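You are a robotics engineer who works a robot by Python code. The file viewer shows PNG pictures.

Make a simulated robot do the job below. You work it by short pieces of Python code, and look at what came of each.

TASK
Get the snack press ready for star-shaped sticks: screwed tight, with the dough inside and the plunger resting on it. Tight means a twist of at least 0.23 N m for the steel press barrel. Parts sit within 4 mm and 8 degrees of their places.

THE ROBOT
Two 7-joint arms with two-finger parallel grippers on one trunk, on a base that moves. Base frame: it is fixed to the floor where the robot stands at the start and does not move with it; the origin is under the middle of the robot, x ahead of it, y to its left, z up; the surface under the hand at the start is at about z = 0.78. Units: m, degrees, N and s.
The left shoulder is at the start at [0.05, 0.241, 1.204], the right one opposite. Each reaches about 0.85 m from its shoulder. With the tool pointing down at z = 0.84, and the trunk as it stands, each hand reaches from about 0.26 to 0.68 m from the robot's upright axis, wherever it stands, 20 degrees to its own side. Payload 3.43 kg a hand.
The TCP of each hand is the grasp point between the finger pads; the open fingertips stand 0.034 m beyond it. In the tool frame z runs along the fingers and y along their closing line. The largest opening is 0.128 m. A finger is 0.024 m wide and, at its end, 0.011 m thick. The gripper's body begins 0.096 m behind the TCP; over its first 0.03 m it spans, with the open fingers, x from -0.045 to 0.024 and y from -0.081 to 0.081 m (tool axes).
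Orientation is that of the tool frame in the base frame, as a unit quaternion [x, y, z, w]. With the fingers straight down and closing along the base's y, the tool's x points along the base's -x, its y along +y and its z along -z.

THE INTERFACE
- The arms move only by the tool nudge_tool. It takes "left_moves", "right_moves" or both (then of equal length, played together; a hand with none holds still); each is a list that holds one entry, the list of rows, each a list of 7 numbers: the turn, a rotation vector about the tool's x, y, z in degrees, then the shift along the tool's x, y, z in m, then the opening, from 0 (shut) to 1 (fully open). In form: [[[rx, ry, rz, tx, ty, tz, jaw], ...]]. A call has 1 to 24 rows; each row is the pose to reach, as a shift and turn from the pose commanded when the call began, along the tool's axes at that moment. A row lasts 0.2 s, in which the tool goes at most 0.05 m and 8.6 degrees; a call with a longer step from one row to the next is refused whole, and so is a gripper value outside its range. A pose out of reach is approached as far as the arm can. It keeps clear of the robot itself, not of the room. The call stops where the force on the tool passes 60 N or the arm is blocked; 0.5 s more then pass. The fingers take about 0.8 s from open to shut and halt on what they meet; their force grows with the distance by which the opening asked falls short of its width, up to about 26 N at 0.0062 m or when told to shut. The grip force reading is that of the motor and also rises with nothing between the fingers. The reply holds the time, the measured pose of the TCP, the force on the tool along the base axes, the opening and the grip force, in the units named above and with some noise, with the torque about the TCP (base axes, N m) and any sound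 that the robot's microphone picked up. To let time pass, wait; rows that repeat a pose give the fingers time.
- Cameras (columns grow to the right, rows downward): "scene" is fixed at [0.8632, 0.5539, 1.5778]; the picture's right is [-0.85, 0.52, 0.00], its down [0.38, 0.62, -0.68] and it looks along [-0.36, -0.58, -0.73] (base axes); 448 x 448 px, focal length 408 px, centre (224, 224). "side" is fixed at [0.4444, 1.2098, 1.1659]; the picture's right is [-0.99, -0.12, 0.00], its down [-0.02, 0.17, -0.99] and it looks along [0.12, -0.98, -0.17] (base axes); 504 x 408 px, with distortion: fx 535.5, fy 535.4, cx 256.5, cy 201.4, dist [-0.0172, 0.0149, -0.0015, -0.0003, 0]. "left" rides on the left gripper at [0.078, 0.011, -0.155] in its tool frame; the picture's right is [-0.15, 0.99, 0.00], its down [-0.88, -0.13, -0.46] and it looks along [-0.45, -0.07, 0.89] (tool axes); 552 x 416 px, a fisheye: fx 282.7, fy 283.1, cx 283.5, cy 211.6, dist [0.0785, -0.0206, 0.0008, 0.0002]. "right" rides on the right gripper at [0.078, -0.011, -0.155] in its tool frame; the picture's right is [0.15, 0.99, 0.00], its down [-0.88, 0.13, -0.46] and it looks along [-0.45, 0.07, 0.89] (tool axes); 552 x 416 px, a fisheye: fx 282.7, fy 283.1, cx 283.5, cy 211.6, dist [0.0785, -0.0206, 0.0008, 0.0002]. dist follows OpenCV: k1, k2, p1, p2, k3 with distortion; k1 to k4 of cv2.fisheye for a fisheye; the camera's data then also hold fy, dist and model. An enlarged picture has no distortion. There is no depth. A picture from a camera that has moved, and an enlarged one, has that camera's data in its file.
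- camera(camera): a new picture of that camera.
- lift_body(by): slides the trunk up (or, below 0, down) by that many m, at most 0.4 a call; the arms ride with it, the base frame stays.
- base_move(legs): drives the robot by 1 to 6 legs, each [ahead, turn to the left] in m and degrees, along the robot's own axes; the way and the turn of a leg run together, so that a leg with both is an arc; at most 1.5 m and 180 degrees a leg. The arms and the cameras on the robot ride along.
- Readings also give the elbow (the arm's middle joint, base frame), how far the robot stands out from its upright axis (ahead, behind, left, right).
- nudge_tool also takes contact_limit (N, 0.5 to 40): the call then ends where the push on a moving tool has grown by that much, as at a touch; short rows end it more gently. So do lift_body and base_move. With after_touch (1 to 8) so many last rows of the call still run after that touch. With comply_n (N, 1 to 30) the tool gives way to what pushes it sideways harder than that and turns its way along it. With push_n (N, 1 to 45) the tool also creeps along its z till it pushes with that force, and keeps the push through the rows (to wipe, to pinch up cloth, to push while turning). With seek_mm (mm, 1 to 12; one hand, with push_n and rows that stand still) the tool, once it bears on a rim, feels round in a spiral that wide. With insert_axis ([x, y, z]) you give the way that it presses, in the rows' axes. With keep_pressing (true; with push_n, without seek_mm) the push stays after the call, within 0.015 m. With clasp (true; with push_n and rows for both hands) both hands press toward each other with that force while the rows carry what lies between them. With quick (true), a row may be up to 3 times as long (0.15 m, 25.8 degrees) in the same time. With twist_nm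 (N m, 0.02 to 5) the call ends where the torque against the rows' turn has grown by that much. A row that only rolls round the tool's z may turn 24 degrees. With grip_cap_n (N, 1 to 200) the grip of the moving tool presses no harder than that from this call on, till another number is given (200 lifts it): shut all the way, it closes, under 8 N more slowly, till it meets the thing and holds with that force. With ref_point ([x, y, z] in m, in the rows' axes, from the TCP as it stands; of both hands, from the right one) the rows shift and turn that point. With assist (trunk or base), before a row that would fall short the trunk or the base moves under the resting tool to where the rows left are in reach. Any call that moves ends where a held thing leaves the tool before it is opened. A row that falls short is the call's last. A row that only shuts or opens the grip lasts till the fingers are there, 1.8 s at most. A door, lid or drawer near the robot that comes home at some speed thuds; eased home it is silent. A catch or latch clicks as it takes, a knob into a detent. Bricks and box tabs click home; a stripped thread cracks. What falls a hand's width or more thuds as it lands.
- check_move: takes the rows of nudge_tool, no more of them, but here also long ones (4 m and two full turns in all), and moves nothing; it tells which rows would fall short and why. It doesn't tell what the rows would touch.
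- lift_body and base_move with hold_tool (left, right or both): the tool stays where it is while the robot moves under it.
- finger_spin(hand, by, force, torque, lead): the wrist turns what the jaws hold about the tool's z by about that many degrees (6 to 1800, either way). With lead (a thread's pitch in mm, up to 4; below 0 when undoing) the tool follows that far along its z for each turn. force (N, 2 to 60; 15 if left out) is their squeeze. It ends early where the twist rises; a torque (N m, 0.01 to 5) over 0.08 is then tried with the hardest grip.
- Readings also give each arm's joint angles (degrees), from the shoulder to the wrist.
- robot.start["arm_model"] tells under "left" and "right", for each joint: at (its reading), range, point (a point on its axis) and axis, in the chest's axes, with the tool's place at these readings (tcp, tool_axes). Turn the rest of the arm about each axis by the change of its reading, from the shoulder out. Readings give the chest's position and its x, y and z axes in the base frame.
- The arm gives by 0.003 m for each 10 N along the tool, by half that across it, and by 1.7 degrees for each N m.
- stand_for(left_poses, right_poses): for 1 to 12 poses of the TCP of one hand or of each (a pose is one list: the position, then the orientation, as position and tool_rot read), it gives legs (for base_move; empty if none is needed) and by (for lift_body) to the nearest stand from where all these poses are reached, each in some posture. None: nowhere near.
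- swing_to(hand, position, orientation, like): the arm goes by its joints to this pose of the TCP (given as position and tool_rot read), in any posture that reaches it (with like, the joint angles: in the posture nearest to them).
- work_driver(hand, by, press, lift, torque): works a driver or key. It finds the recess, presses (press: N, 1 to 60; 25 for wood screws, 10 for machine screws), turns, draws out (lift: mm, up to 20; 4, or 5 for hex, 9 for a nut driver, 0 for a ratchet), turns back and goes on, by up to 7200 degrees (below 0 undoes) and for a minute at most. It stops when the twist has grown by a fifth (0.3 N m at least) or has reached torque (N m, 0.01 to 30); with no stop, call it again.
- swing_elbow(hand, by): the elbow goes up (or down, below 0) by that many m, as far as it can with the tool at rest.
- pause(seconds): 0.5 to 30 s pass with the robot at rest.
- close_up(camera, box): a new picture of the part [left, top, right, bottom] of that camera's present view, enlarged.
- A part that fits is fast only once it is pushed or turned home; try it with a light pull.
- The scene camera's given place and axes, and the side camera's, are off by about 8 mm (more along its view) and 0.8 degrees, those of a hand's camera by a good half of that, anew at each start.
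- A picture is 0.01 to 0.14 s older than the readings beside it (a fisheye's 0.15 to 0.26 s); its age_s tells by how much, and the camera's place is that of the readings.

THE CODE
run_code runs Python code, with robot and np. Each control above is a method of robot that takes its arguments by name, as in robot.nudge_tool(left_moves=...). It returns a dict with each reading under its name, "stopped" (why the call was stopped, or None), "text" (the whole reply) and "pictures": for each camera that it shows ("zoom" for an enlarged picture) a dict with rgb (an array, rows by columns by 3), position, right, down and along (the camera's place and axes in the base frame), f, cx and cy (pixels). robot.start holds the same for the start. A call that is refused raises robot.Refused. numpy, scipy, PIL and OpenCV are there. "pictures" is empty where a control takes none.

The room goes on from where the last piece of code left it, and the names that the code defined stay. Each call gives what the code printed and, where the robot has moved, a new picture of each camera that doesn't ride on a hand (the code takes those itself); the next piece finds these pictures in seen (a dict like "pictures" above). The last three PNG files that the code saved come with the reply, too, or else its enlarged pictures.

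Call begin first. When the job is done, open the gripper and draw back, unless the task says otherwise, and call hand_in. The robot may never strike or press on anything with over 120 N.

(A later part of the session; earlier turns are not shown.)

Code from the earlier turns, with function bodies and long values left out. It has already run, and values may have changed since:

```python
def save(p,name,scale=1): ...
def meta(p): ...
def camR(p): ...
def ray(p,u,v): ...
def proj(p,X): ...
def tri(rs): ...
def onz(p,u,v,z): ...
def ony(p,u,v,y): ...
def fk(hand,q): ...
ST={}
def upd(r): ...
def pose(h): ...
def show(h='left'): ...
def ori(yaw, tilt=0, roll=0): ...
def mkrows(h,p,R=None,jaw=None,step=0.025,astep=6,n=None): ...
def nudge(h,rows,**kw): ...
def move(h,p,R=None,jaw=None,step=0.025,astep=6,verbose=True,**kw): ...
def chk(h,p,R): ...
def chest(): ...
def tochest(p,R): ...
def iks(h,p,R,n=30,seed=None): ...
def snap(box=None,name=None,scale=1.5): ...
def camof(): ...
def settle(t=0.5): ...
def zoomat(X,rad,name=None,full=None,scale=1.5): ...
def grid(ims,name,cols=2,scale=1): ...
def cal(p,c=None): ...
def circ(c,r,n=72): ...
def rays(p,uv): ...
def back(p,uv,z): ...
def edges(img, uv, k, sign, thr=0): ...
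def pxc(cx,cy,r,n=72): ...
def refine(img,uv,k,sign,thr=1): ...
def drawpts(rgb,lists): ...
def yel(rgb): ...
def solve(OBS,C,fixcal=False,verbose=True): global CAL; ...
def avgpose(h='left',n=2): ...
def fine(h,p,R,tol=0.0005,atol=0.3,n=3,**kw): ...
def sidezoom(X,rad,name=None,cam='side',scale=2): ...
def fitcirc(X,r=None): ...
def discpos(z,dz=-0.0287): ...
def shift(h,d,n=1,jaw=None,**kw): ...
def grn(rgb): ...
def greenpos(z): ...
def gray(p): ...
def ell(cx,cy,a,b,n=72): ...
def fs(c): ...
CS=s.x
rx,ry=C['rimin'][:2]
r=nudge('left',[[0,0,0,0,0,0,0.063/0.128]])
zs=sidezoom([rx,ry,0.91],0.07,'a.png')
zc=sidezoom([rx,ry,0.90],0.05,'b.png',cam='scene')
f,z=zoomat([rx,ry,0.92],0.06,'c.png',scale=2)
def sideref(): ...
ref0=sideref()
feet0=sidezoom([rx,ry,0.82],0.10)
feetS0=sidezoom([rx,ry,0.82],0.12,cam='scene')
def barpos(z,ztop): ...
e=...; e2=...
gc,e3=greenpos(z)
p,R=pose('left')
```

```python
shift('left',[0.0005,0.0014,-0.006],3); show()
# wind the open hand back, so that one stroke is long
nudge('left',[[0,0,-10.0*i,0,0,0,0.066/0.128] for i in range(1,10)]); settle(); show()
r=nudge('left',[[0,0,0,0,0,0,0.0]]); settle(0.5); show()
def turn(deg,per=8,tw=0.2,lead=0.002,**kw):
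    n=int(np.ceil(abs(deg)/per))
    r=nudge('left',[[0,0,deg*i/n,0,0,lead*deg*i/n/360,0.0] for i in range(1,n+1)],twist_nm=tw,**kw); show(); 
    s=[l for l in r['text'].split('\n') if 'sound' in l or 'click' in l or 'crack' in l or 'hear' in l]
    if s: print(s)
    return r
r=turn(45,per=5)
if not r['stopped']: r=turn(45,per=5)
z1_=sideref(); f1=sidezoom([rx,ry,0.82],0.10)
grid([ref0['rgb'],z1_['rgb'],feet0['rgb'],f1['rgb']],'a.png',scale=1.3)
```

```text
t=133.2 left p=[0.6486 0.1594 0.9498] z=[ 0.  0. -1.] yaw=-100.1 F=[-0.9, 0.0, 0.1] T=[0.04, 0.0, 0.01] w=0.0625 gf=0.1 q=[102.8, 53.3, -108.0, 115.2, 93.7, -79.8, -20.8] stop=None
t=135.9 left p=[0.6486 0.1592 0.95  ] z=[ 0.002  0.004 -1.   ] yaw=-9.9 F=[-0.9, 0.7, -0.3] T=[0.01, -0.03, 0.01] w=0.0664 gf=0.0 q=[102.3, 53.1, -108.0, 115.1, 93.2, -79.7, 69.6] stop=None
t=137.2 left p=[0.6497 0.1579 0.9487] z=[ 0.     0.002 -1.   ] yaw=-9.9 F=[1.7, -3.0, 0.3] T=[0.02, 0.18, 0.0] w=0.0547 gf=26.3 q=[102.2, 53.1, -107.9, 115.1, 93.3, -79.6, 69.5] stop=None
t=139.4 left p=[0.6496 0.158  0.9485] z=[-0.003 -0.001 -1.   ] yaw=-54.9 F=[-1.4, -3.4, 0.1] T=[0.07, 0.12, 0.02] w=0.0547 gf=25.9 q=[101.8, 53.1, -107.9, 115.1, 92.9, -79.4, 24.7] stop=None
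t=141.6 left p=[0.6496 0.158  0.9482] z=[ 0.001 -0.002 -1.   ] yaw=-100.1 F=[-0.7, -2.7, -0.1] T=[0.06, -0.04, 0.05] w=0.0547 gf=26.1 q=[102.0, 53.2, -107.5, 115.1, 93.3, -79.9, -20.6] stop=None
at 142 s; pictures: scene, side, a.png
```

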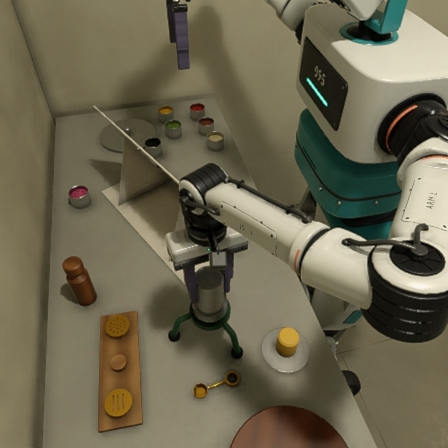

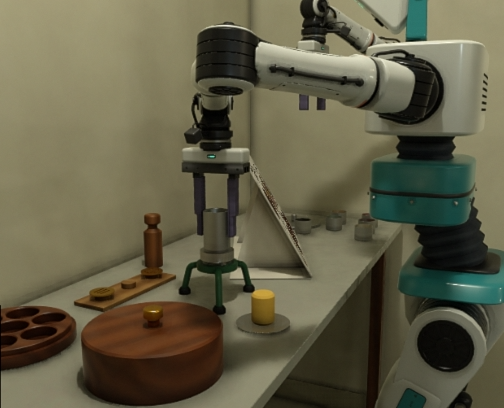

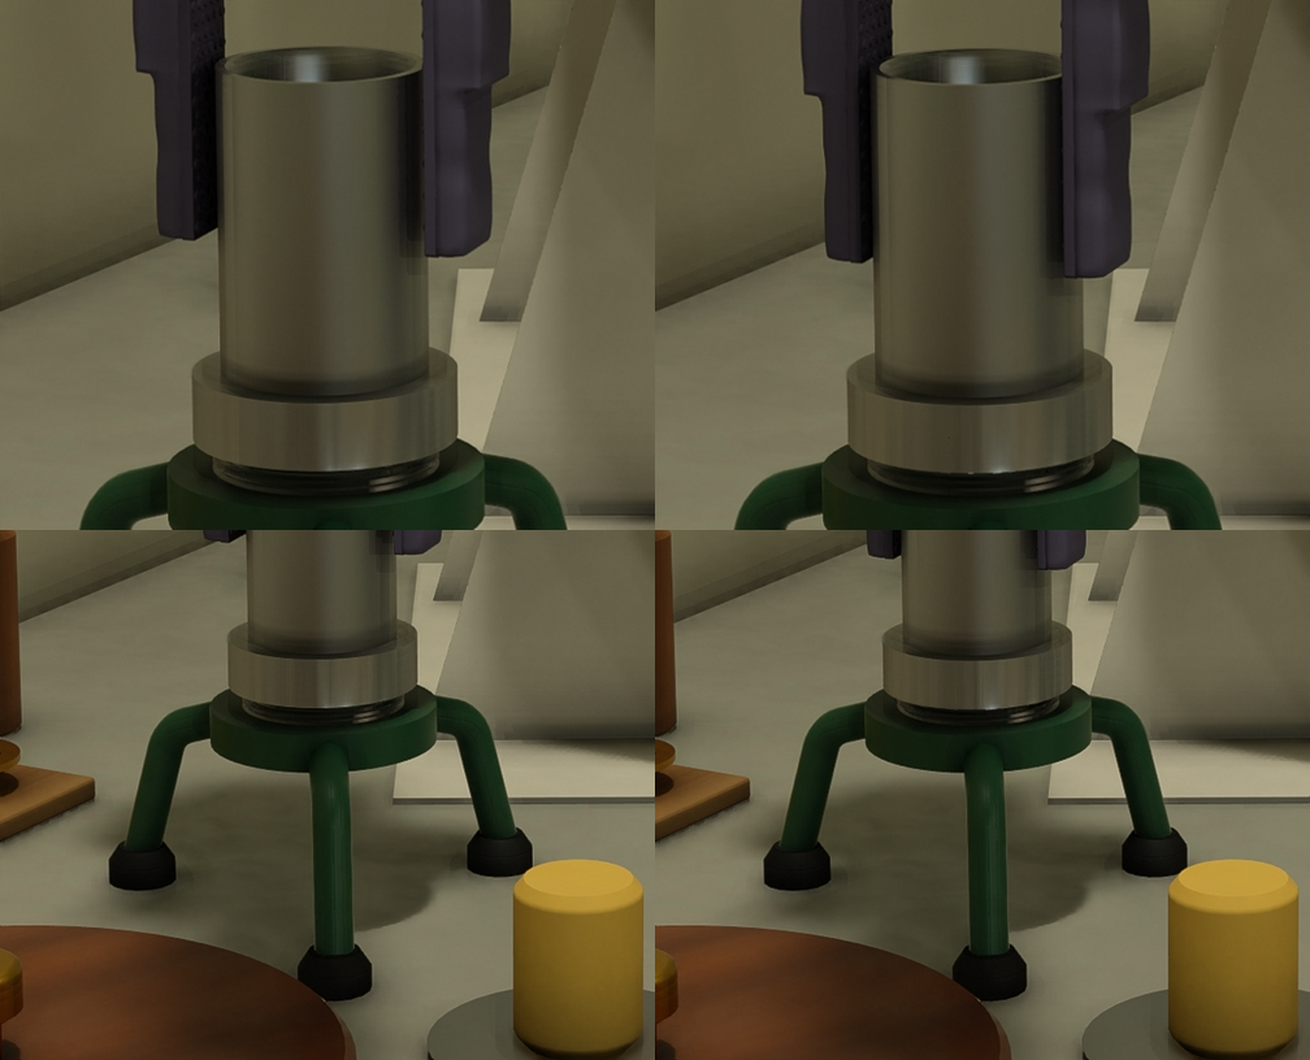

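```python
shift('left',[0,-0.0008,0],1); show()
total=90
def yawof():
    M=pose('left')[1].as_matrix(); return np.degrees(np.arctan2(-M[1,0],-M[0,0]))
def stroke(deg):
    global total
    for k in range(int(deg//60)):
        y0=yawof(); r=turn(60,per=6,tw=0.15); total+=(y0-yawof())%360 if (y0-yawof())%360<200 else 0
        if r['stopped'] or abs(ST['left_torque'][2])>0.14: return True
    return False
def rewind(deg):
    nudge('left',[[0,0,0,0,0,0,0.066/0.128]])
    n=int(np.ceil(deg/15)); nudge('left',[[0,0,-deg*i/n,0,0,0,0.066/0.128] for i in range(1,n+1)]); 
    nudge('left',[[0,0,0,0,0,0,0.0]]); show()
st=stroke(120)
if not st:
    rewind(240); st=stroke(240)
print(total,st)
z1_=sideref(); f1=sidezoom([rx,ry,0.82],0.10)
grid([ref0['rgb'],z1_['rgb'],feet0['rgb'],f1['rgb']],'a.png',scale=1.3)
```

```text
t=141.8 left p=[0.6496 0.158  0.9482] z=[ 0.001 -0.002 -1.   ] yaw=-100.1 F=[0.2, -3.5, -0.4] T=[0.05, -0.02, 0.05] w=0.0547 gf=26.3 q=[102.0, 53.2, -107.5, 115.1, 93.3, -79.9, -20.6] stop=None
t=144.2 left p=[0.649  0.1575 0.9484] z=[ 0.  0. -1.] yaw=-160.0 F=[-1.2, -0.7, 0.4] T=[-0.03, 0.0, 0.05] w=0.0547 gf=25.6 q=[99.2, 53.4, -105.8, 115.0, 91.5, -80.1, -80.3] stop=None
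t=146.5 left p=[0.649  0.1575 0.948 ] z=[-0.002  0.001 -1.   ] yaw=139.9 F=[2.7, -2.4, 0.4] T=[0.02, 0.02, 0.03] w=0.0547 gf=25.9 q=[96.9, 53.6, -103.7, 115.0, 90.3, -80.9, -140.2] stop=None
t=152.2 left p=[0.65   0.1572 0.9486] z=[-0.002 -0.    -1.   ] yaw=19.8 F=[0.7, -1.1, 1.0] T=[0.2, 0.05, 0.04] w=0.054 gf=25.8 q=[97.8, 53.4, -104.9, 114.8, 90.7, -80.3, 99.6] stop=None
t=154.6 left p=[0.6498 0.1587 0.9483] z=[-0.002  0.001 -1.   ] yaw=-39.9 F=[-0.4, -0.7, -0.3] T=[0.01, -0.07, 0.08] w=0.054 gf=25.5 q=[97.1, 53.5, -103.9, 114.9, 90.4, -80.8, 39.9] stop=None
t=156.9 left p=[0.6496 0.1586 0.9479] z=[ 0.     0.003 -1.   ] yaw=-99.8 F=[1.2, -0.8, 0.4] T=[-0.01, 0.28, 0.02] w=0.054 gf=25.9 q=[97.1, 53.4, -104.1, 114.9, 90.3, -80.7, -20.0] stop=None
t=159.2 left p=[0.6494 0.1579 0.9482] z=[ 0.002  0.    -1.   ] yaw=-160.4 F=[-1.7, -1.9, 1.3] T=[0.03, 0.03, 0.07] w=0.054 gf=26.0 q=[96.0, 53.7, -103.0, 115.0, 89.8, -81.1, -80.4] stop=None
t=161.5 left p=[0.6495 0.1582 0.9479] z=[ 0.004 -0.001 -1.   ] yaw=139.9 F=[-3.1, -3.4, 0.3] T=[-0.14, -0.16, 0.03] w=0.054 gf=25.5 q=[97.0, 53.7, -104.1, 115.0, 90.2, -80.5, -140.3] stop=None
450.0098044864649 False
at 162 s; pictures: scene, side, a.png
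```

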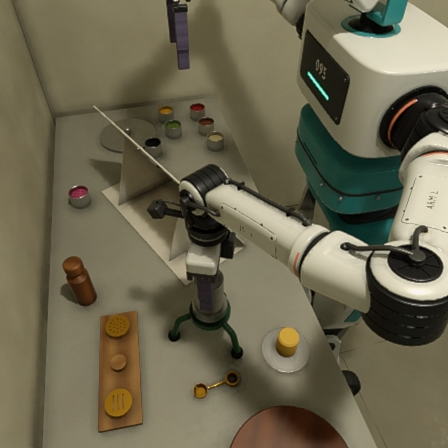

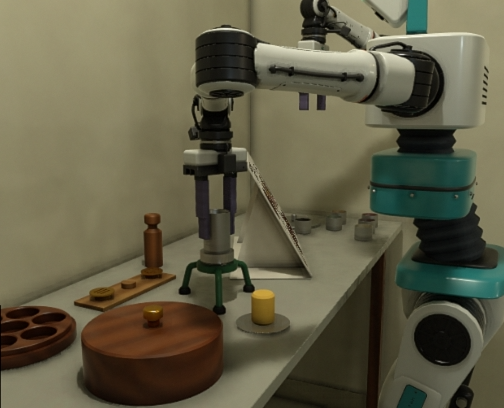

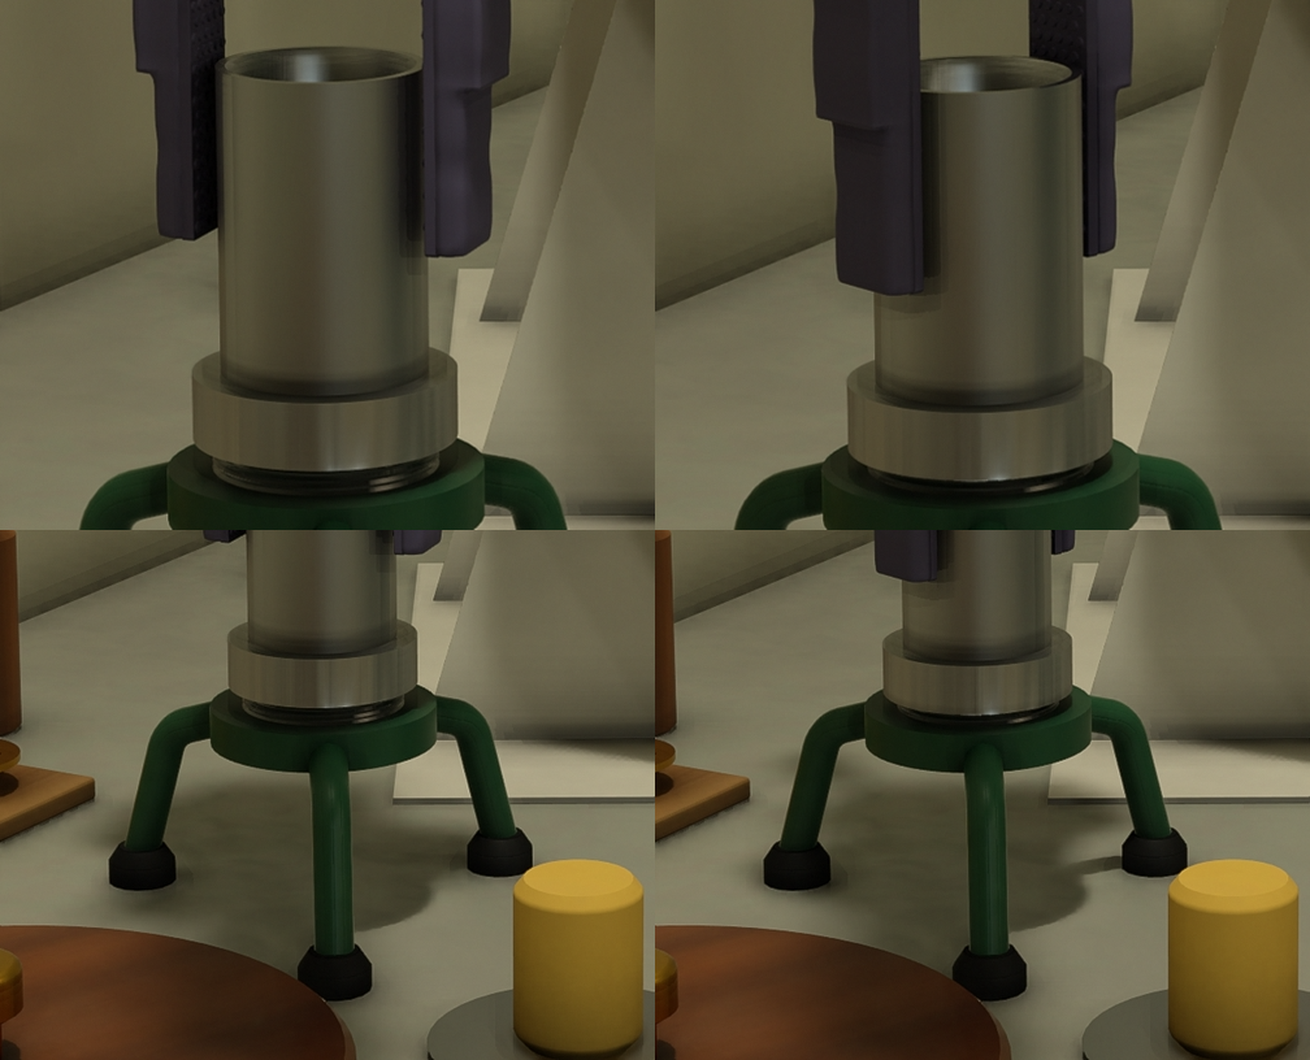

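```python
for k in range(2):
    rewind(240); st=stroke(240)
    if st: break
print(total,st)
z1_=sideref(); f1=sidezoom([rx,ry,0.82],0.10)
grid([ref0['rgb'],z1_['rgb'],feet0['rgb'],f1['rgb']],'a.png',scale=1.3)
```

```text
t=166.8 left p=[0.6497 0.158  0.947 ] z=[ 0.002  0.    -1.   ] yaw=20.3 F=[0.2, 0.3, -0.2] T=[-0.39, -0.22, 0.0] w=0.0547 gf=25.8 q=[97.2, 53.4, -104.6, 114.9, 90.1, -80.2, 100.1] stop=None
t=169.2 left p=[0.6491 0.1577 0.947 ] z=[-0.002  0.001 -1.   ] yaw=-39.9 F=[-1.3, -1.8, 0.2] T=[0.25, -0.12, -0.06] w=0.0547 gf=25.7 q=[96.4, 53.5, -103.6, 114.8, 90.0, -80.8, 39.9] stop=None
t=171.5 left p=[0.6488 0.1576 0.9466] z=[ 0.  0. -1.] yaw=-100.4 F=[-1.4, -2.7, -0.1] T=[-0.08, -0.2, 0.05] w=0.0547 gf=26.4 q=[95.3, 53.5, -103.5, 114.8, 89.0, -80.4, -20.4] stop=None
t=173.8 left p=[0.6489 0.1578 0.9453] z=[ 0.  0. -1.] yaw=-160.1 F=[-2.0, -3.1, 0.1] T=[-0.03, -0.15, 0.04] w=0.0547 gf=26.2 q=[93.9, 53.6, -102.6, 114.7, 88.1, -80.4, -80.1] stop=None
t=176.1 left p=[0.649 0.158 0.945] z=[-0.004  0.001 -1.   ] yaw=140.1 F=[0.4, 0.7, 0.4] T=[-0.46, 0.2, 0.08] w=0.0547 gf=25.8 q=[93.5, 53.6, -102.4, 114.6, 88.0, -80.5, -139.9] stop=None
t=181.7 left p=[0.6498 0.1591 0.9461] z=[-0.004 -0.001 -1.   ] yaw=19.9 F=[-0.2, 2.3, -0.3] T=[-0.19, 0.12, -0.06] w=0.0545 gf=26.1 q=[82.4, 54.3, -88.8, 114.5, 84.0, -87.3, 99.3] stop=None
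t=184.1 left p=[0.6501 0.1577 0.9452] z=[-0.004  0.006 -1.   ] yaw=-40.3 F=[-1.2, -3.0, 0.3] T=[-0.01, -0.03, -0.06] w=0.0547 gf=26.1 q=[81.9, 54.0, -88.3, 114.2, 83.9, -87.8, 39.0] stop=None
t=186.4 left p=[0.6498 0.1577 0.9448] z=[ 0.001  0.006 -1.   ] yaw=-100.3 F=[-2.4, -3.3, -0.1] T=[-0.02, -0.05, 0.08] w=0.0547 gf=25.9 q=[82.2, 54.0, -89.6, 114.5, 83.3, -86.8, -20.7] stop=None
t=188.7 left p=[0.649  0.159  0.9453] z=[ 0.004  0.001 -1.   ] yaw=-160.1 F=[-2.5, -0.3, 0.1] T=[-0.09, -0.31, -0.08] w=0.0547 gf=25.7 q=[82.6, 54.1, -90.6, 114.6, 83.1, -85.9, -80.4] stop=None
t=191.0 left p=[0.649  0.1593 0.9449] z=[ 0.001 -0.003 -1.   ] yaw=139.8 F=[-1.2, 0.4, 1.8] T=[0.07, 0.12, 0.02] w=0.0547 gf=26.0 q=[84.6, 54.3, -92.4, 114.6, 84.3, -85.1, -140.6] stop=None
930.3330088473965 False
at 191 s; pictures: scene, side, a.png
```

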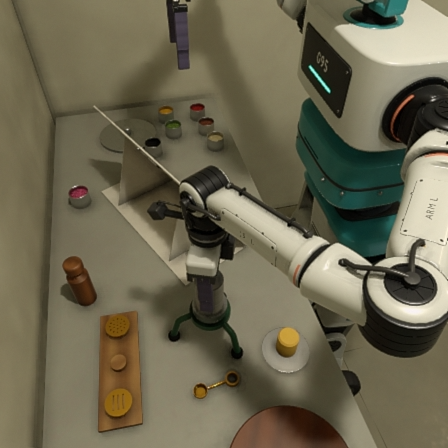

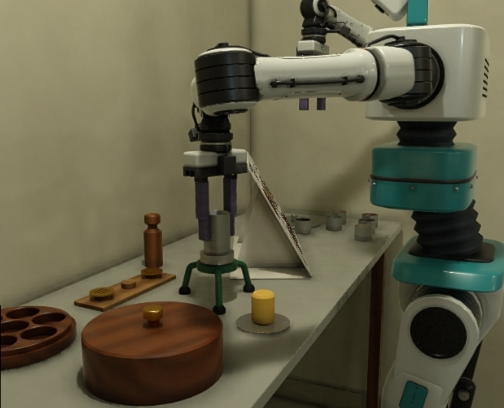

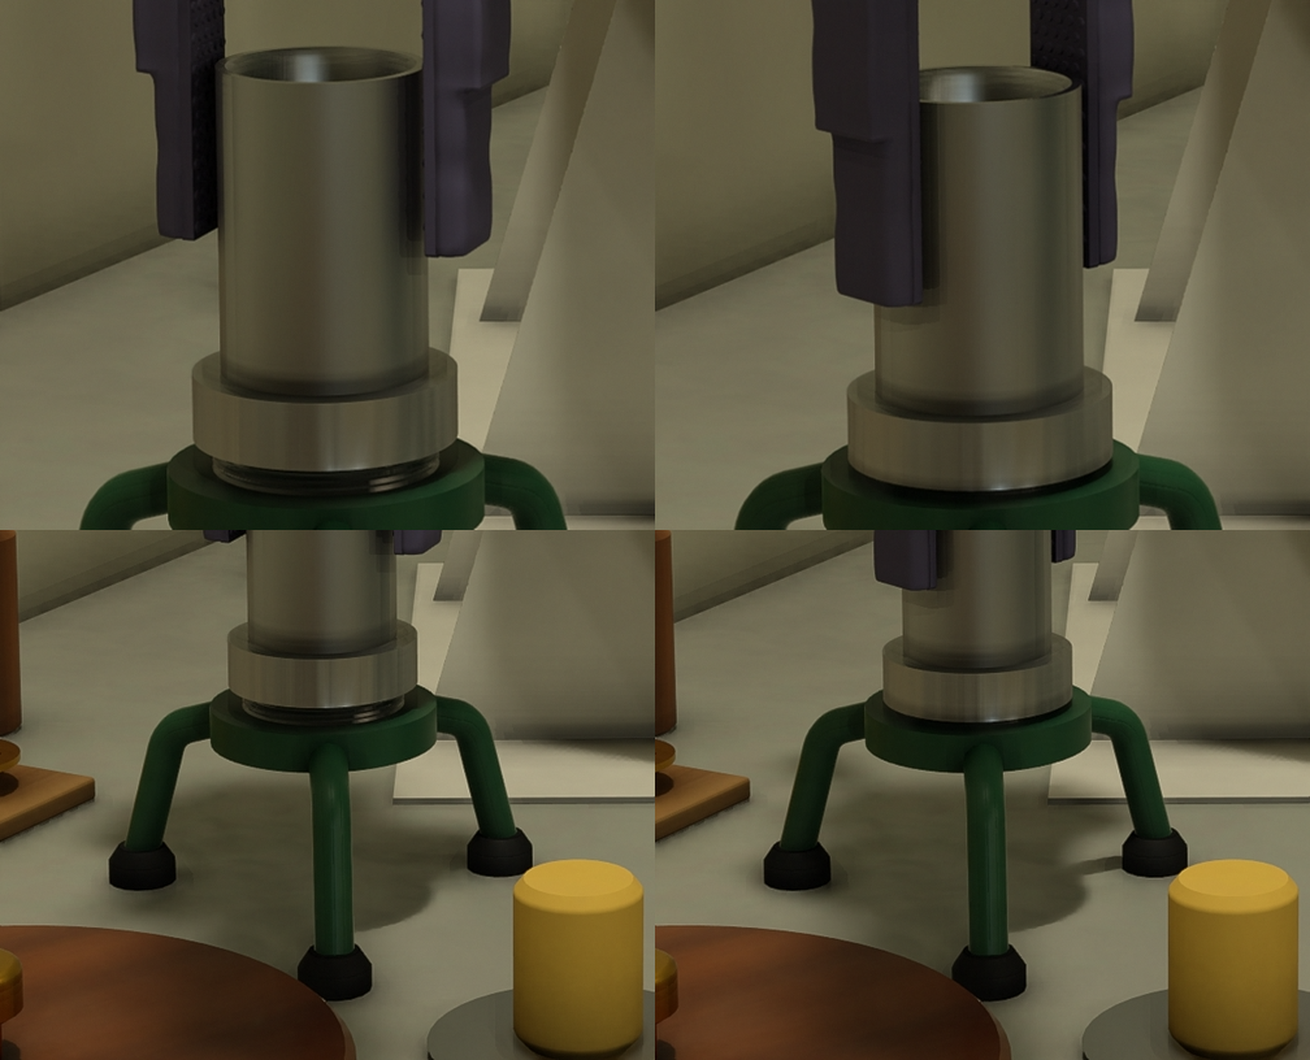

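```python
for k in range(2):
    rewind(240); st=stroke(240)
    if st: break
print(total,st)
z1_=sideref(); f1=sidezoom([rx,ry,0.82],0.10)
grid([ref0['rgb'],z1_['rgb'],feet0['rgb'],f1['rgb']],'a.png',scale=1.3)
```

```text
t=196.4 left p=[0.6492 0.1581 0.9446] z=[-0.002  0.002 -1.   ] yaw=19.9 F=[0.2, 0.1, 0.4] T=[-0.01, -0.01, -0.02] w=0.0541 gf=26.0 q=[78.3, 54.1, -84.9, 114.4, 82.1, -88.9, 99.0] stop=None
t=198.8 left p=[0.6492 0.1582 0.9442] z=[-0.002  0.001 -1.   ] yaw=-39.9 F=[-0.4, 0.4, -0.2] T=[0.07, -0.15, 0.05] w=0.0541 gf=25.6 q=[80.1, 54.1, -86.8, 114.5, 82.8, -88.1, 39.4] stop=None
t=201.2 left p=[0.65   0.1587 0.9452] z=[-0.001  0.002 -1.   ] yaw=-100.2 F=[-3.1, -1.5, -0.4] T=[0.06, -0.13, 0.08] w=0.0541 gf=26.7 q=[84.0, 54.3, -90.9, 114.6, 84.4, -86.3, -20.6] stop=None
t=203.5 left p=[0.65   0.1586 0.9449] z=[ 0.002  0.    -1.   ] yaw=-160.1 F=[1.1, 0.0, -0.3] T=[0.07, -0.03, 0.05] w=0.054 gf=25.8 q=[86.3, 54.3, -92.8, 114.8, 85.5, -85.6, -80.4] stop=None
t=205.8 left p=[0.6501 0.1593 0.9435] z=[ 0.002 -0.001 -1.   ] yaw=140.0 F=[-0.7, -0.2, 0.2] T=[-0.09, 0.0, 0.02] w=0.054 gf=25.3 q=[88.7, 54.3, -94.6, 114.9, 86.9, -85.1, -140.3] stop=None
t=211.5 left p=[0.649  0.1575 0.9432] z=[ 0.  0. -1.] yaw=20.1 F=[-1.1, 1.1, 0.1] T=[-0.46, -0.33, 0.0] w=0.0549 gf=25.8 q=[85.4, 54.4, -90.7, 114.9, 85.8, -87.1, 99.8] stop=None
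t=213.9 left p=[0.65   0.1584 0.9437] z=[-0.003  0.003 -1.   ] yaw=-40.0 F=[-2.8, 0.9, -0.5] T=[-0.08, 0.15, 0.04] w=0.0549 gf=26.5 q=[84.9, 54.2, -90.8, 114.6, 85.3, -86.9, 39.5] stop=None
t=216.2 left p=[0.6504 0.1585 0.9433] z=[ 0.     0.003 -1.   ] yaw=-100.1 F=[0.3, 0.1, 0.5] T=[0.03, -0.23, 0.08] w=0.0549 gf=25.9 q=[87.7, 54.3, -92.9, 114.9, 86.7, -86.4, -20.5] stop=None
t=218.4 left p=[0.6497 0.1576 0.9427] z=[ 0.002  0.002 -1.   ] yaw=-160.2 F=[0.8, -1.9, -0.2] T=[0.29, 0.16, 0.08] w=0.0549 gf=26.2 q=[86.8, 54.4, -92.6, 114.9, 86.0, -86.1, -80.4] stop=None
t=220.8 left p=[0.6503 0.1578 0.9418] z=[-0.001 -0.002 -1.   ] yaw=139.9 F=[0.4, 1.0, -0.4] T=[-0.55, 0.36, 0.04] w=0.0549 gf=26.0 q=[90.1, 54.2, -95.6, 114.9, 87.7, -85.0, -140.4] stop=None
1410.523302277356 False
at 221 s; pictures: scene, side, a.png
```

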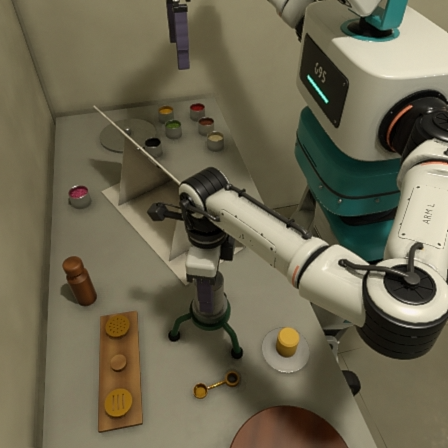

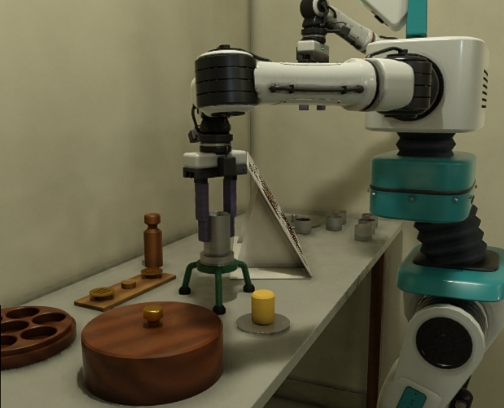

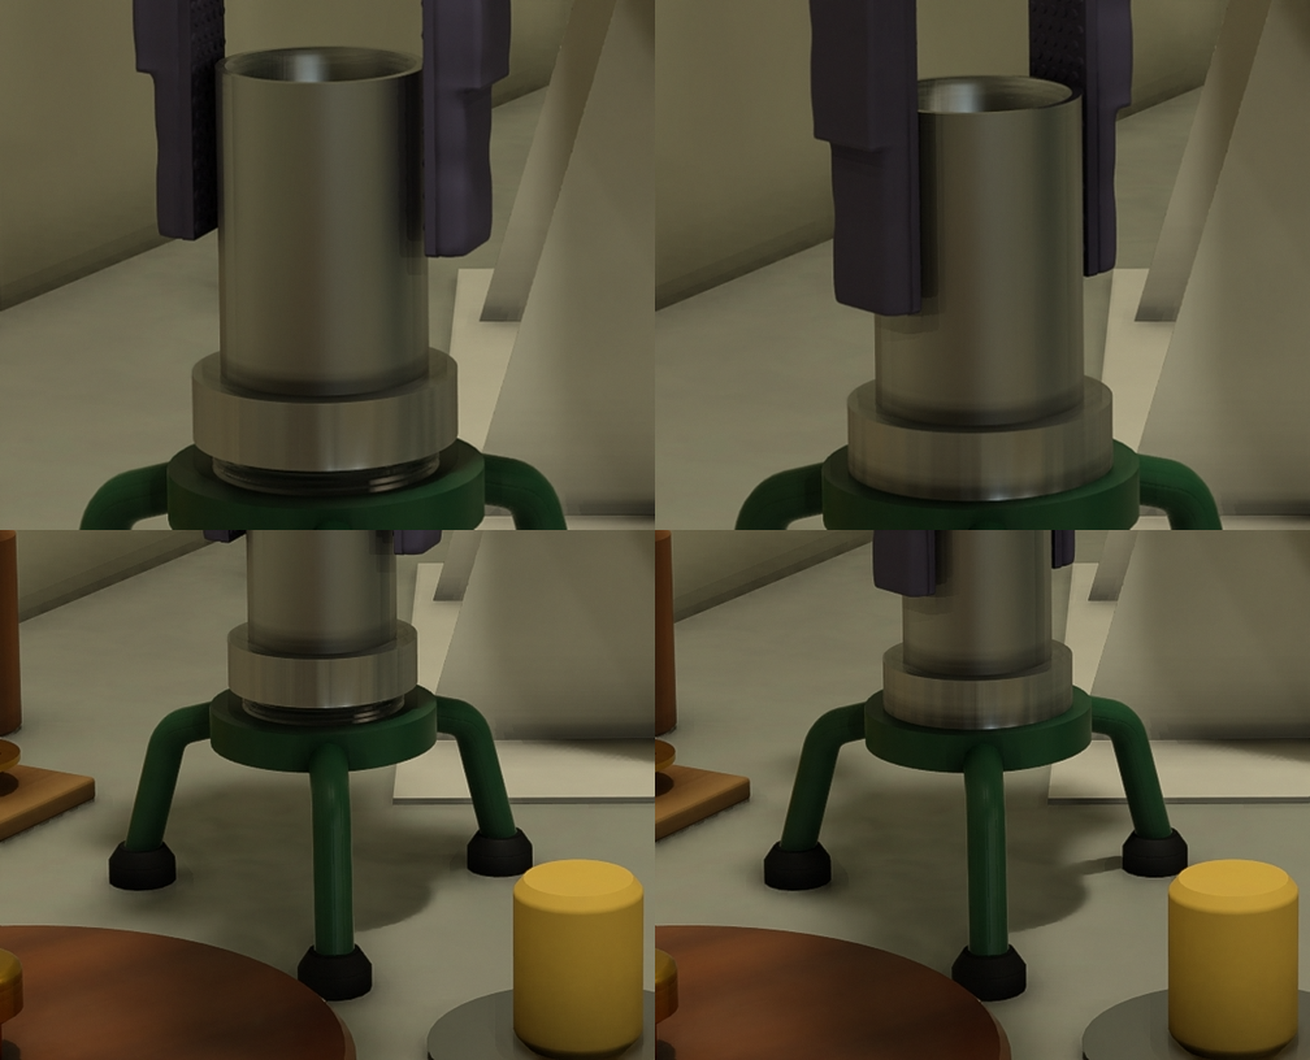

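```python
rewind(200)
for k in range(10):
    y0=yawof(); r=turn(20,per=2.5,tw=0.18); total+=((y0-yawof()+180)%360-180)
    if r['stopped'] or ST['left_torque'][2]>0.16: break
print(total)
for i in range(2): settle(0.5); show()
z1_=sideref(); f1=sidezoom([rx,ry,0.82],0.10)
grid([ref0['rgb'],z1_['rgb'],feet0['rgb'],f1['rgb']],'a.png',scale=1.3)
```

```text
t=226.0 left p=[0.649  0.1583 0.9425] z=[ 0.002 -0.    -1.   ] yaw=-19.8 F=[0.1, 0.3, 0.3] T=[-0.22, 0.13, 0.02] w=0.0546 gf=26.2 q=[89.1, 54.3, -93.7, 114.9, 87.7, -86.2, 59.7] stop=None
t=227.9 left p=[0.6489 0.1582 0.9424] z=[ 0.002 -0.001 -1.   ] yaw=-31.6 F=[0.6, -0.8, -0.4] T=[0.21, -0.06, -0.2] w=0.0546 gf=25.4 q=[88.8, 54.3, -93.3, 114.9, 87.5, -86.4, 48.1] stop=stopped in row 6 (left hand): the torque grew by the amount asked; the commanded pose is now the measured one
1422.2890485802013
t=228.4 left p=[0.6489 0.1581 0.9424] z=[ 0.001  0.002 -1.   ] yaw=-31.4 F=[-0.3, -1.3, 0.2] T=[0.16, -0.3, 0.08] w=0.0546 gf=26.1 q=[88.8, 54.3, -93.3, 114.9, 87.6, -86.4, 48.2] stop=None
t=228.9 left p=[0.6488 0.1581 0.9424] z=[-0.002 -0.001 -1.   ] yaw=-31.3 F=[0.1, -0.1, -0.6] T=[0.16, 0.06, -0.13] w=0.0546 gf=25.6 q=[88.8, 54.3, -93.3, 114.9, 87.5, -86.4, 48.3] stop=None
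at 229 s; pictures: scene, side, a.png
```

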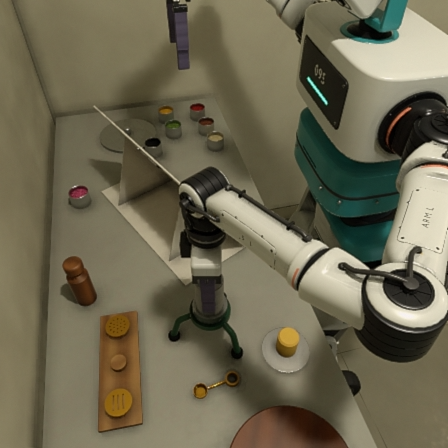

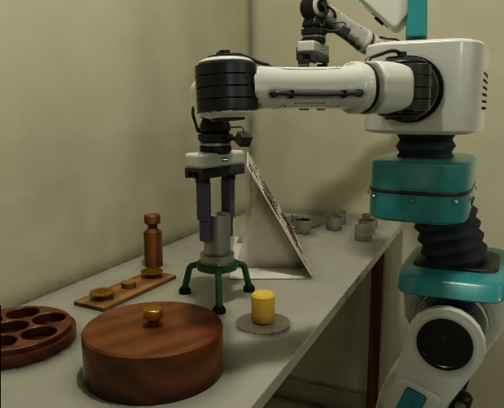

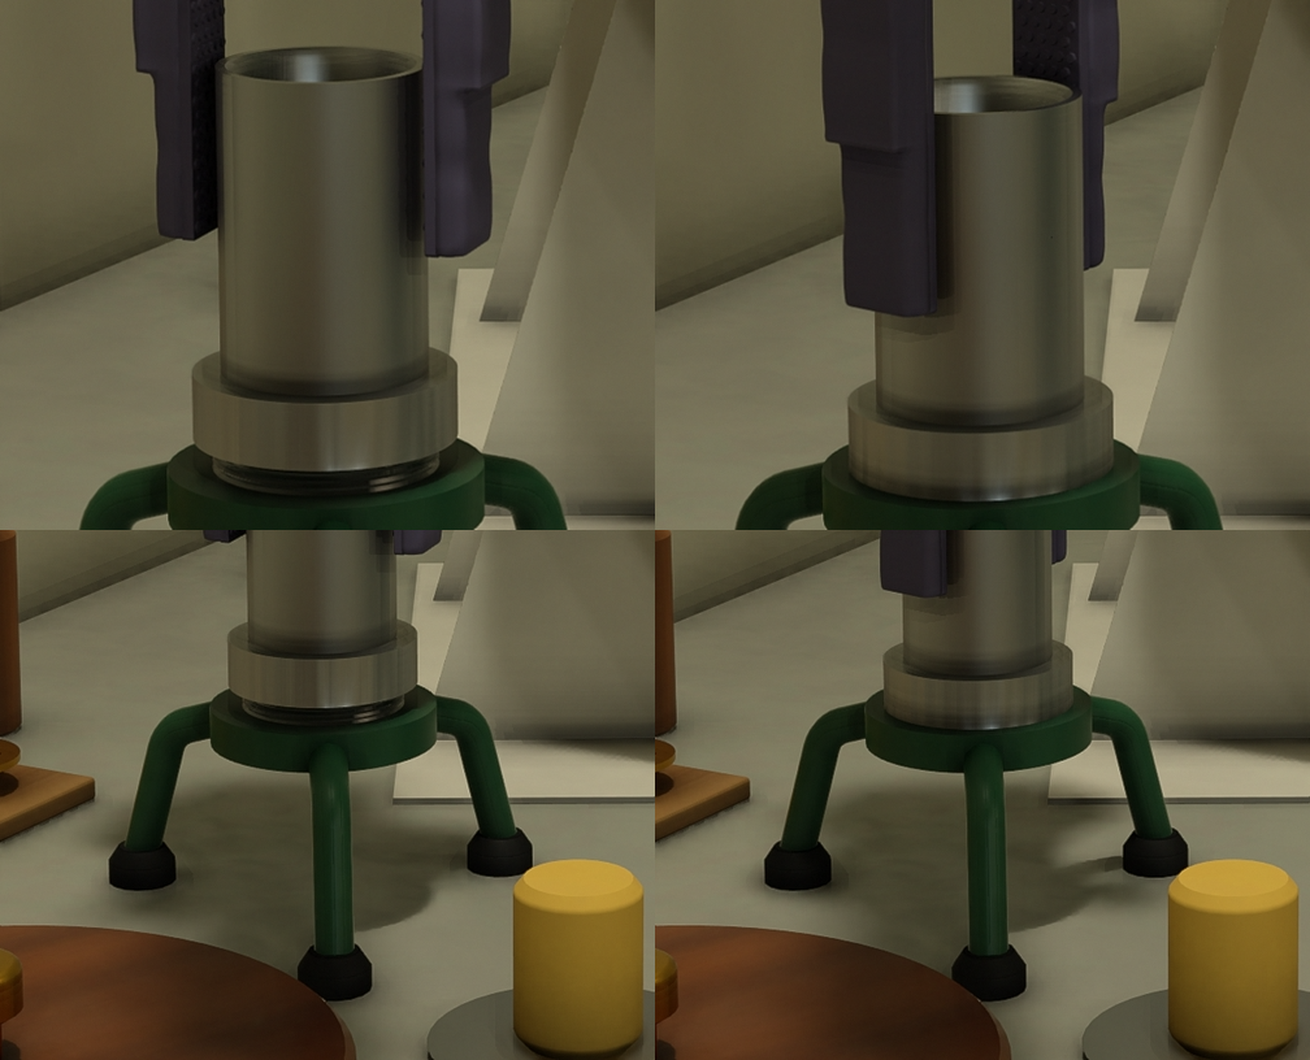

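```python
def tz(n=4):
    v=[]
    for i in range(n): settle(0.5); v.append(ST['left_torque'][2])
    return v
r=nudge('left',[[0,0,0,0,0,0,0.0]]*5,push_n=12); show()
for k in range(3):
    r=nudge('left',[[0,0,0.75*i,0,0,0,0.0] for i in range(1,5)],push_n=12,twist_nm=0.4); show()
    v=tz(3); print(v,np.mean(v), ST['left_wrist_force'])
    if np.mean(v)>0.3 or r['stopped']: break
print(r['text'])
f1=sidezoom([rx,ry,0.82],0.10); fS=sidezoom([rx,ry,0.82],0.12,cam='scene')
grid([feetS0['rgb'],fS['rgb'],feet0['rgb'],f1['rgb']],'a.png',scale=1.3)
```

```text
t=230.2 left p=[0.6489 0.1581 0.942 ] z=[ 0.005 -0.004 -1.   ] yaw=-31.3 F=[-1.7, 1.7, 10.9] T=[0.35, -0.22, -0.02] w=0.0546 gf=26.3 q=[88.6, 54.4, -93.2, 114.9, 87.3, -86.3, 48.3] stop=None
t=231.8 left p=[0.6509 0.1576 0.9408] z=[ 0.005 -0.004 -1.   ] yaw=-34.1 F=[-1.5, -1.6, 9.8] T=[0.63, -0.36, 0.13] w=0.0546 gf=25.7 q=[88.4, 54.5, -93.1, 115.1, 87.1, -86.1, 45.5] stop=None
[0.06, 0.13, -0.11] 0.02666666666666667 [1.3, 0.8, 9.7]
t=234.8 left p=[0.65   0.1567 0.9402] z=[ 0.003 -0.003 -1.   ] yaw=-36.9 F=[-0.3, 0.0, 11.8] T=[0.07, -0.1, 0.04] w=0.0549 gf=26.0 q=[88.2, 54.3, -93.1, 114.7, 87.1, -86.2, 42.6] stop=None
[-0.12, 0.08, -0.03] -0.02333333333333333 [0.1, 0.0, 10.9]
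t=237.8 left p=[0.6499 0.1575 0.9381] z=[ 0.003 -0.003 -1.   ] yaw=-40.0 F=[0.3, 0.3, 13.2] T=[0.55, -0.24, 0.15] w=0.0547 gf=25.5 q=[87.9, 54.3, -93.0, 114.7, 86.8, -86.0, 39.5] stop=None
[0.03, -0.08, -0.1] -0.05000000000000001 [0.7, 2.0, 11.9]
time: 237.8
left_position: [0.6499, 0.1575, 0.9381]
left_tool_rot: [0.342, 0.94, -0.001, 0.002]
left_wrist_force: [0.3, 0.3, 13.2]
left_torque: [0.55, -0.24, 0.15]
left_grip_width: 0.0547
left_grip_force: 25.5
left_joint angles: [87.9, 54.3, -93.0, 114.7, 86.8, -86.0, 39.5]
left_elbow: [0.5752, 0.4501, 1.193]
right_position: [0.4633, -0.2879, 1.2007]
right_tool_rot: [0.165, 0.986, 0.001, 0.002]
right_wrist_force: [-0.2, -0.7, 0.0]
right_torque: [0.02, 0.02, 0.04]
right_grip_width: 0.1278
right_grip_force: 0.0
right_joint angles: [123.1, 52.6, -87.2, 104.7, -61.5, 111.9, -121.7]
right_elbow: [0.2369, -0.4463, 1.3171]
left joints allow a turn about the tool's z of: [210.0, -130.0]
trunk travel left (down, up): [-0.375, 0.027]
robot x, y, heading: [0.1872, 0.0741, -18.9]
stands out: [0.459, 0.28, 0.542, 0.539]
chest position: [0.1862, 0.0753, 1.2019]
chest axes: [[0.9457, -0.3251, 0.0009], [0.3251, 0.9457, 0.0004], [-0.0009, -0.0001, 1.0]]
at 239 s; pictures: scene, side, a.png
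```

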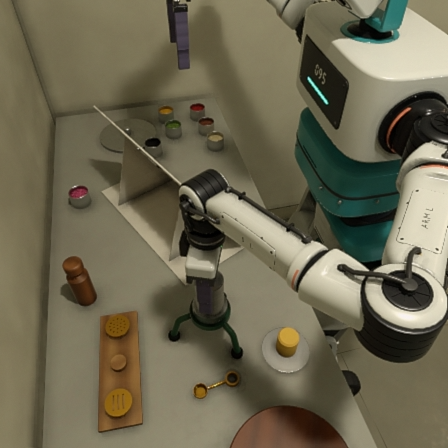

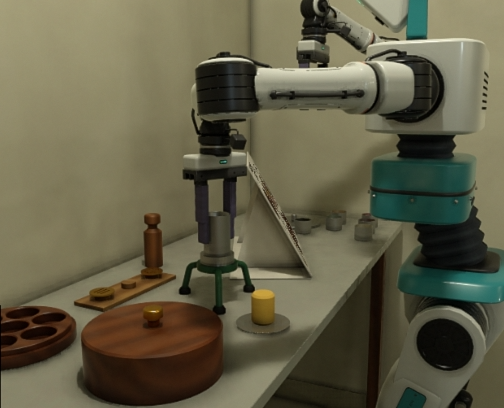

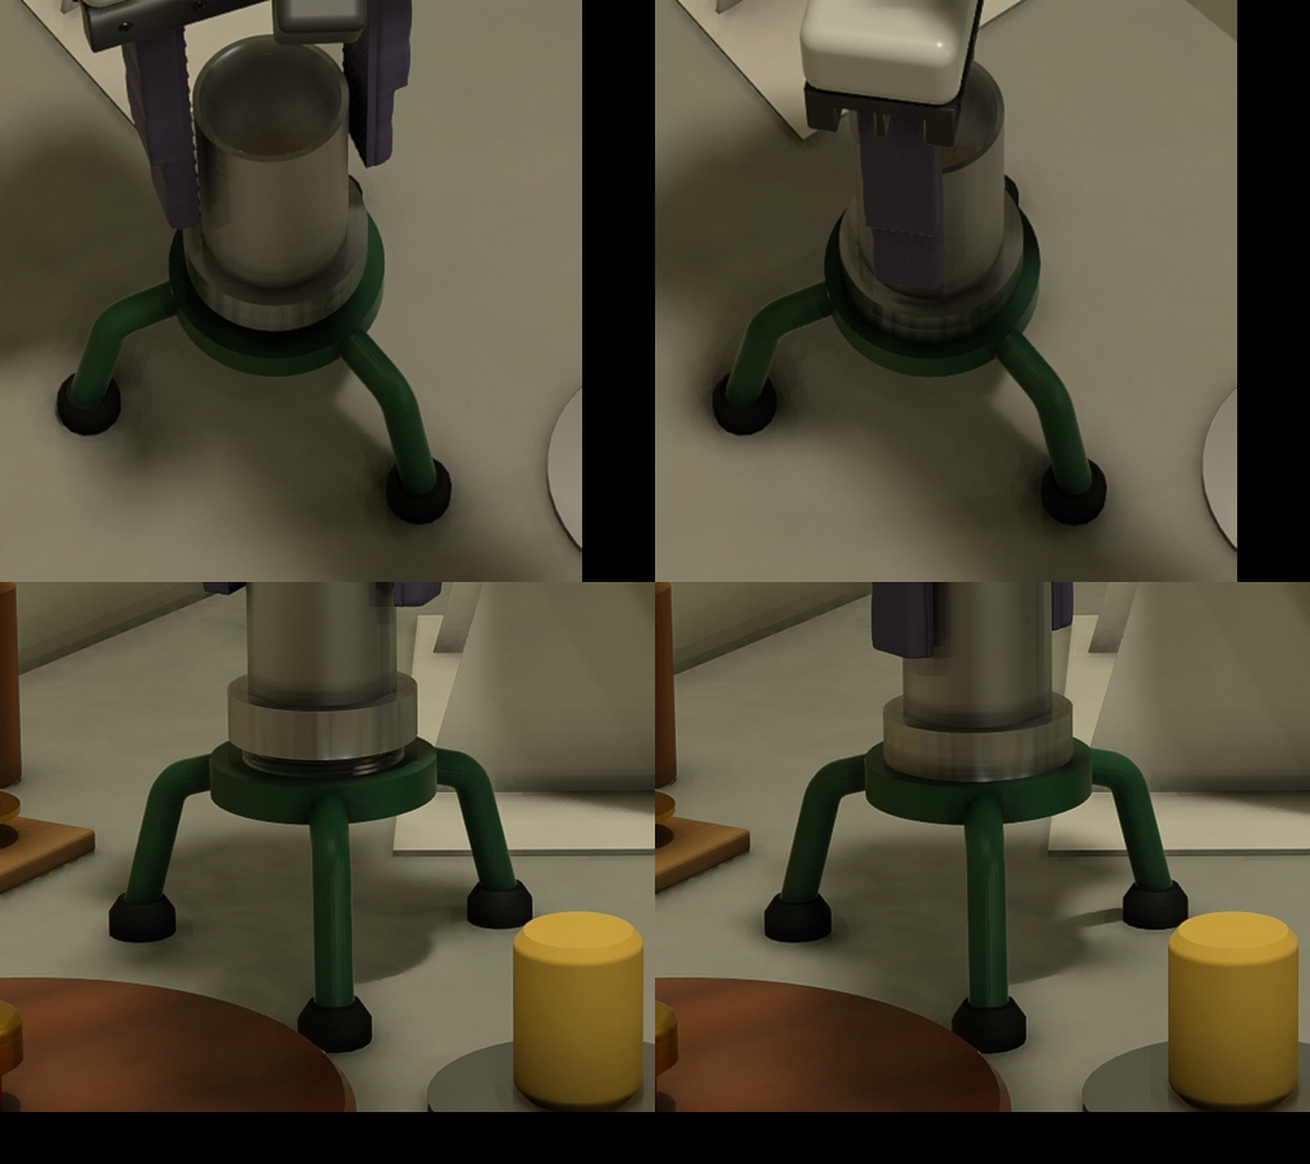

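```python
y0=yawof()
r=nudge('left',[[0,0,2.0*i,0,0,0,0.0] for i in range(1,13)],push_n=8,twist_nm=0.35); show(); print(r['text'].split('\n')[:3], y0-yawof())
f1=sidezoom([rx,ry,0.82],0.10); fS=sidezoom([rx,ry,0.82],0.12,cam='scene')
grid([feetS0['rgb'],fS['rgb'],feet0['rgb'],f1['rgb']],'a.png',scale=1.3)
```

```text
t=242.1 left p=[0.6502 0.1574 0.9364] z=[ 0.002 -0.005 -1.   ] yaw=-51.8 F=[-0.1, -0.8, 0.9] T=[0.09, 0.05, -0.04] w=0.054 gf=23.6 q=[87.5, 54.4, -92.8, 114.9, 86.5, -86.0, 27.9] stop=stopped in row 7 (left hand): the torque grew by the amount asked; the commanded pose is now the measured one
['time: 242.1', 'left_position: [0.6502, 0.1574, 0.9364]', 'left_tool_rot: [0.437, 0.899, -0.002, 0.002]'] 11.607843523941646
at 242 s; pictures: scene, side, a.png
```

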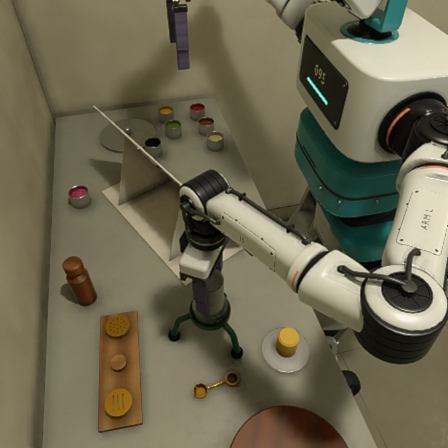

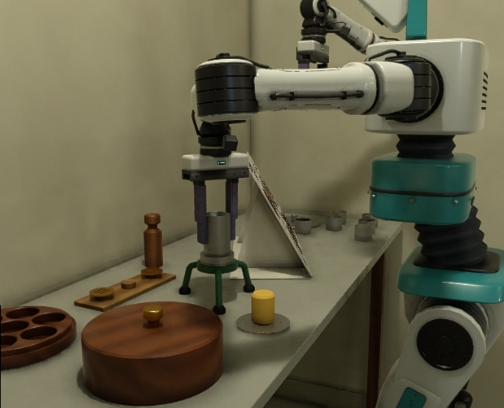

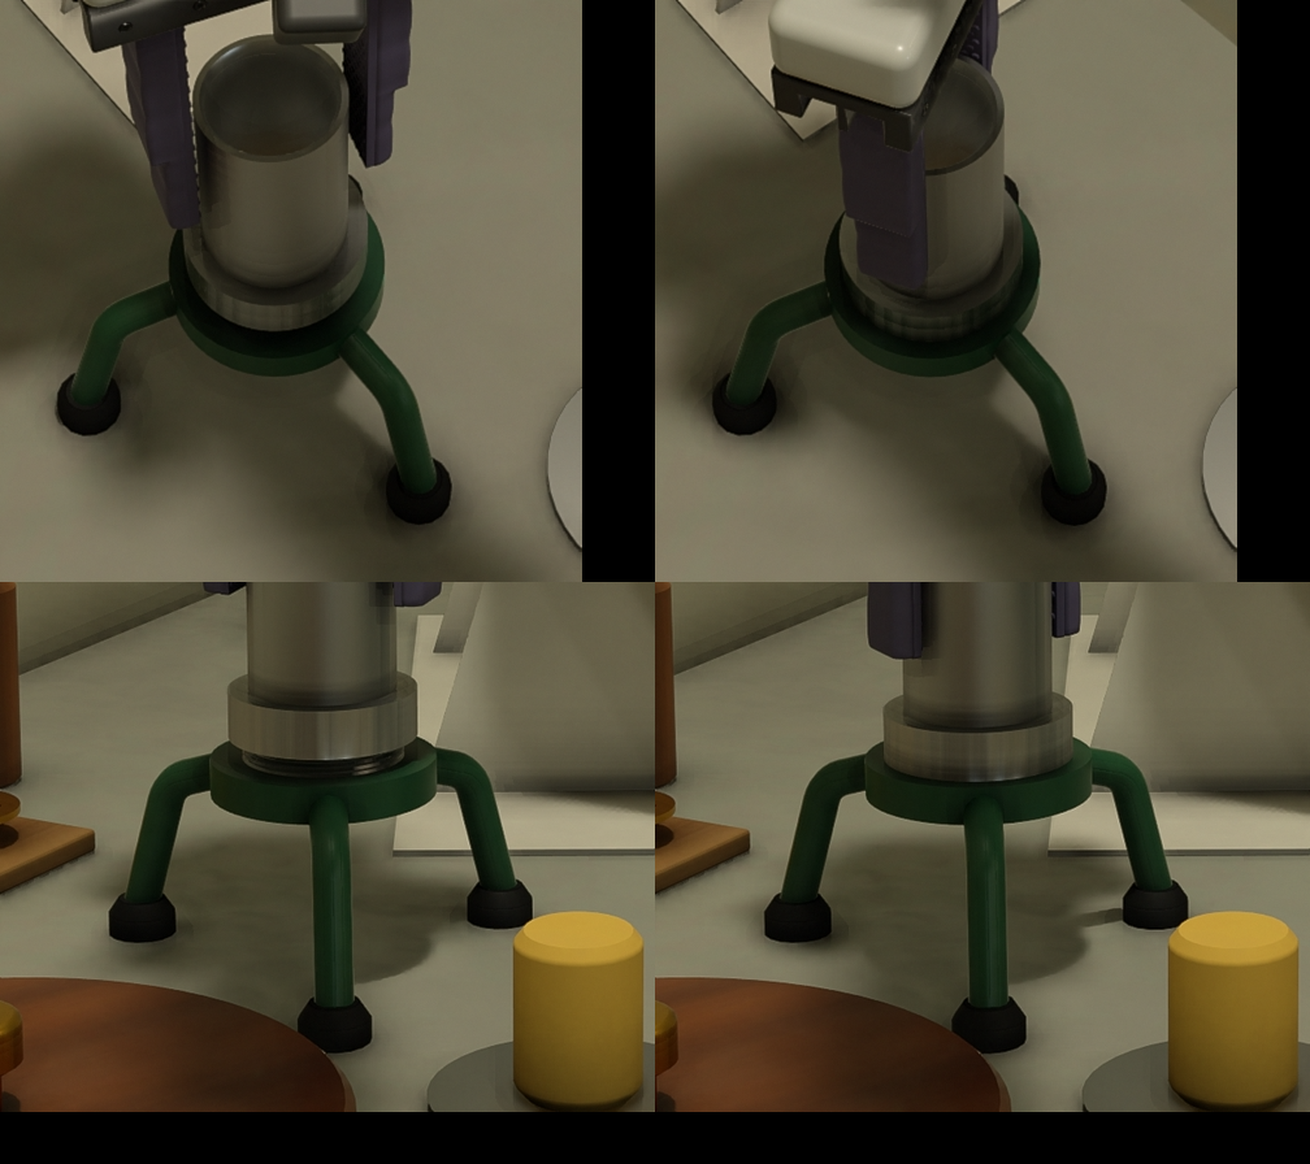

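```python
for k in range(2):
    r=nudge('left',[[0,0,0,0,0,0,0.0]]*3,push_n=8)
    y0=yawof(); print('before',ST['left_torque'],ST['left_wrist_force'])
    r=nudge('left',[[0,0,1.5*i,0,0,0,0.0] for i in range(1,9)],push_n=8,twist_nm=0.35); show(); print(y0-yawof())
    print([l for l in r['text'].split('\n') if not l.startswith(('left','right','chest','time','trunk','robot','stands'))])
f1=sidezoom([rx,ry,0.82],0.10); fS=sidezoom([rx,ry,0.82],0.12,cam='scene')
grid([feetS0['rgb'],fS['rgb'],feet0['rgb'],f1['rgb']],'a.png',scale=1.3)
```

```text
before [-0.16, 0.05, -0.22] [-0.3, 1.9, 8.9]
t=243.9 left p=[0.6502 0.1574 0.9364] z=[ 0.003 -0.004 -1.   ] yaw=-53.2 F=[0.0, -0.7, 0.3] T=[0.05, -0.16, -0.26] w=0.054 gf=23.0 q=[87.3, 54.4, -92.6, 115.0, 86.4, -86.0, 26.4] stop=stopped in row 3 (left hand): the torque grew by the amount asked; the commanded pose is now the measured one
1.5376634106515965
['stopped in row 3 (left hand): the torque grew by the amount asked; the commanded pose is now the measured one']
before [0.07, 0.11, -0.3] [0.2, 1.4, 9.1]
t=245.8 left p=[0.6502 0.1574 0.9364] z=[ 0.004 -0.005 -1.   ] yaw=-54.3 F=[0.2, -0.1, 0.4] T=[-0.15, 0.1, -0.36] w=0.054 gf=23.4 q=[87.1, 54.4, -92.3, 115.0, 86.3, -86.2, 25.4] stop=stopped in row 3 (left hand): the torque grew by the amount asked; the commanded pose is now the measured one
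1.0251035724244417
['stopped in row 3 (left hand): the torque grew by the amount asked; the commanded pose is now the measured one']
at 246 s; pictures: scene, side, a.png
```

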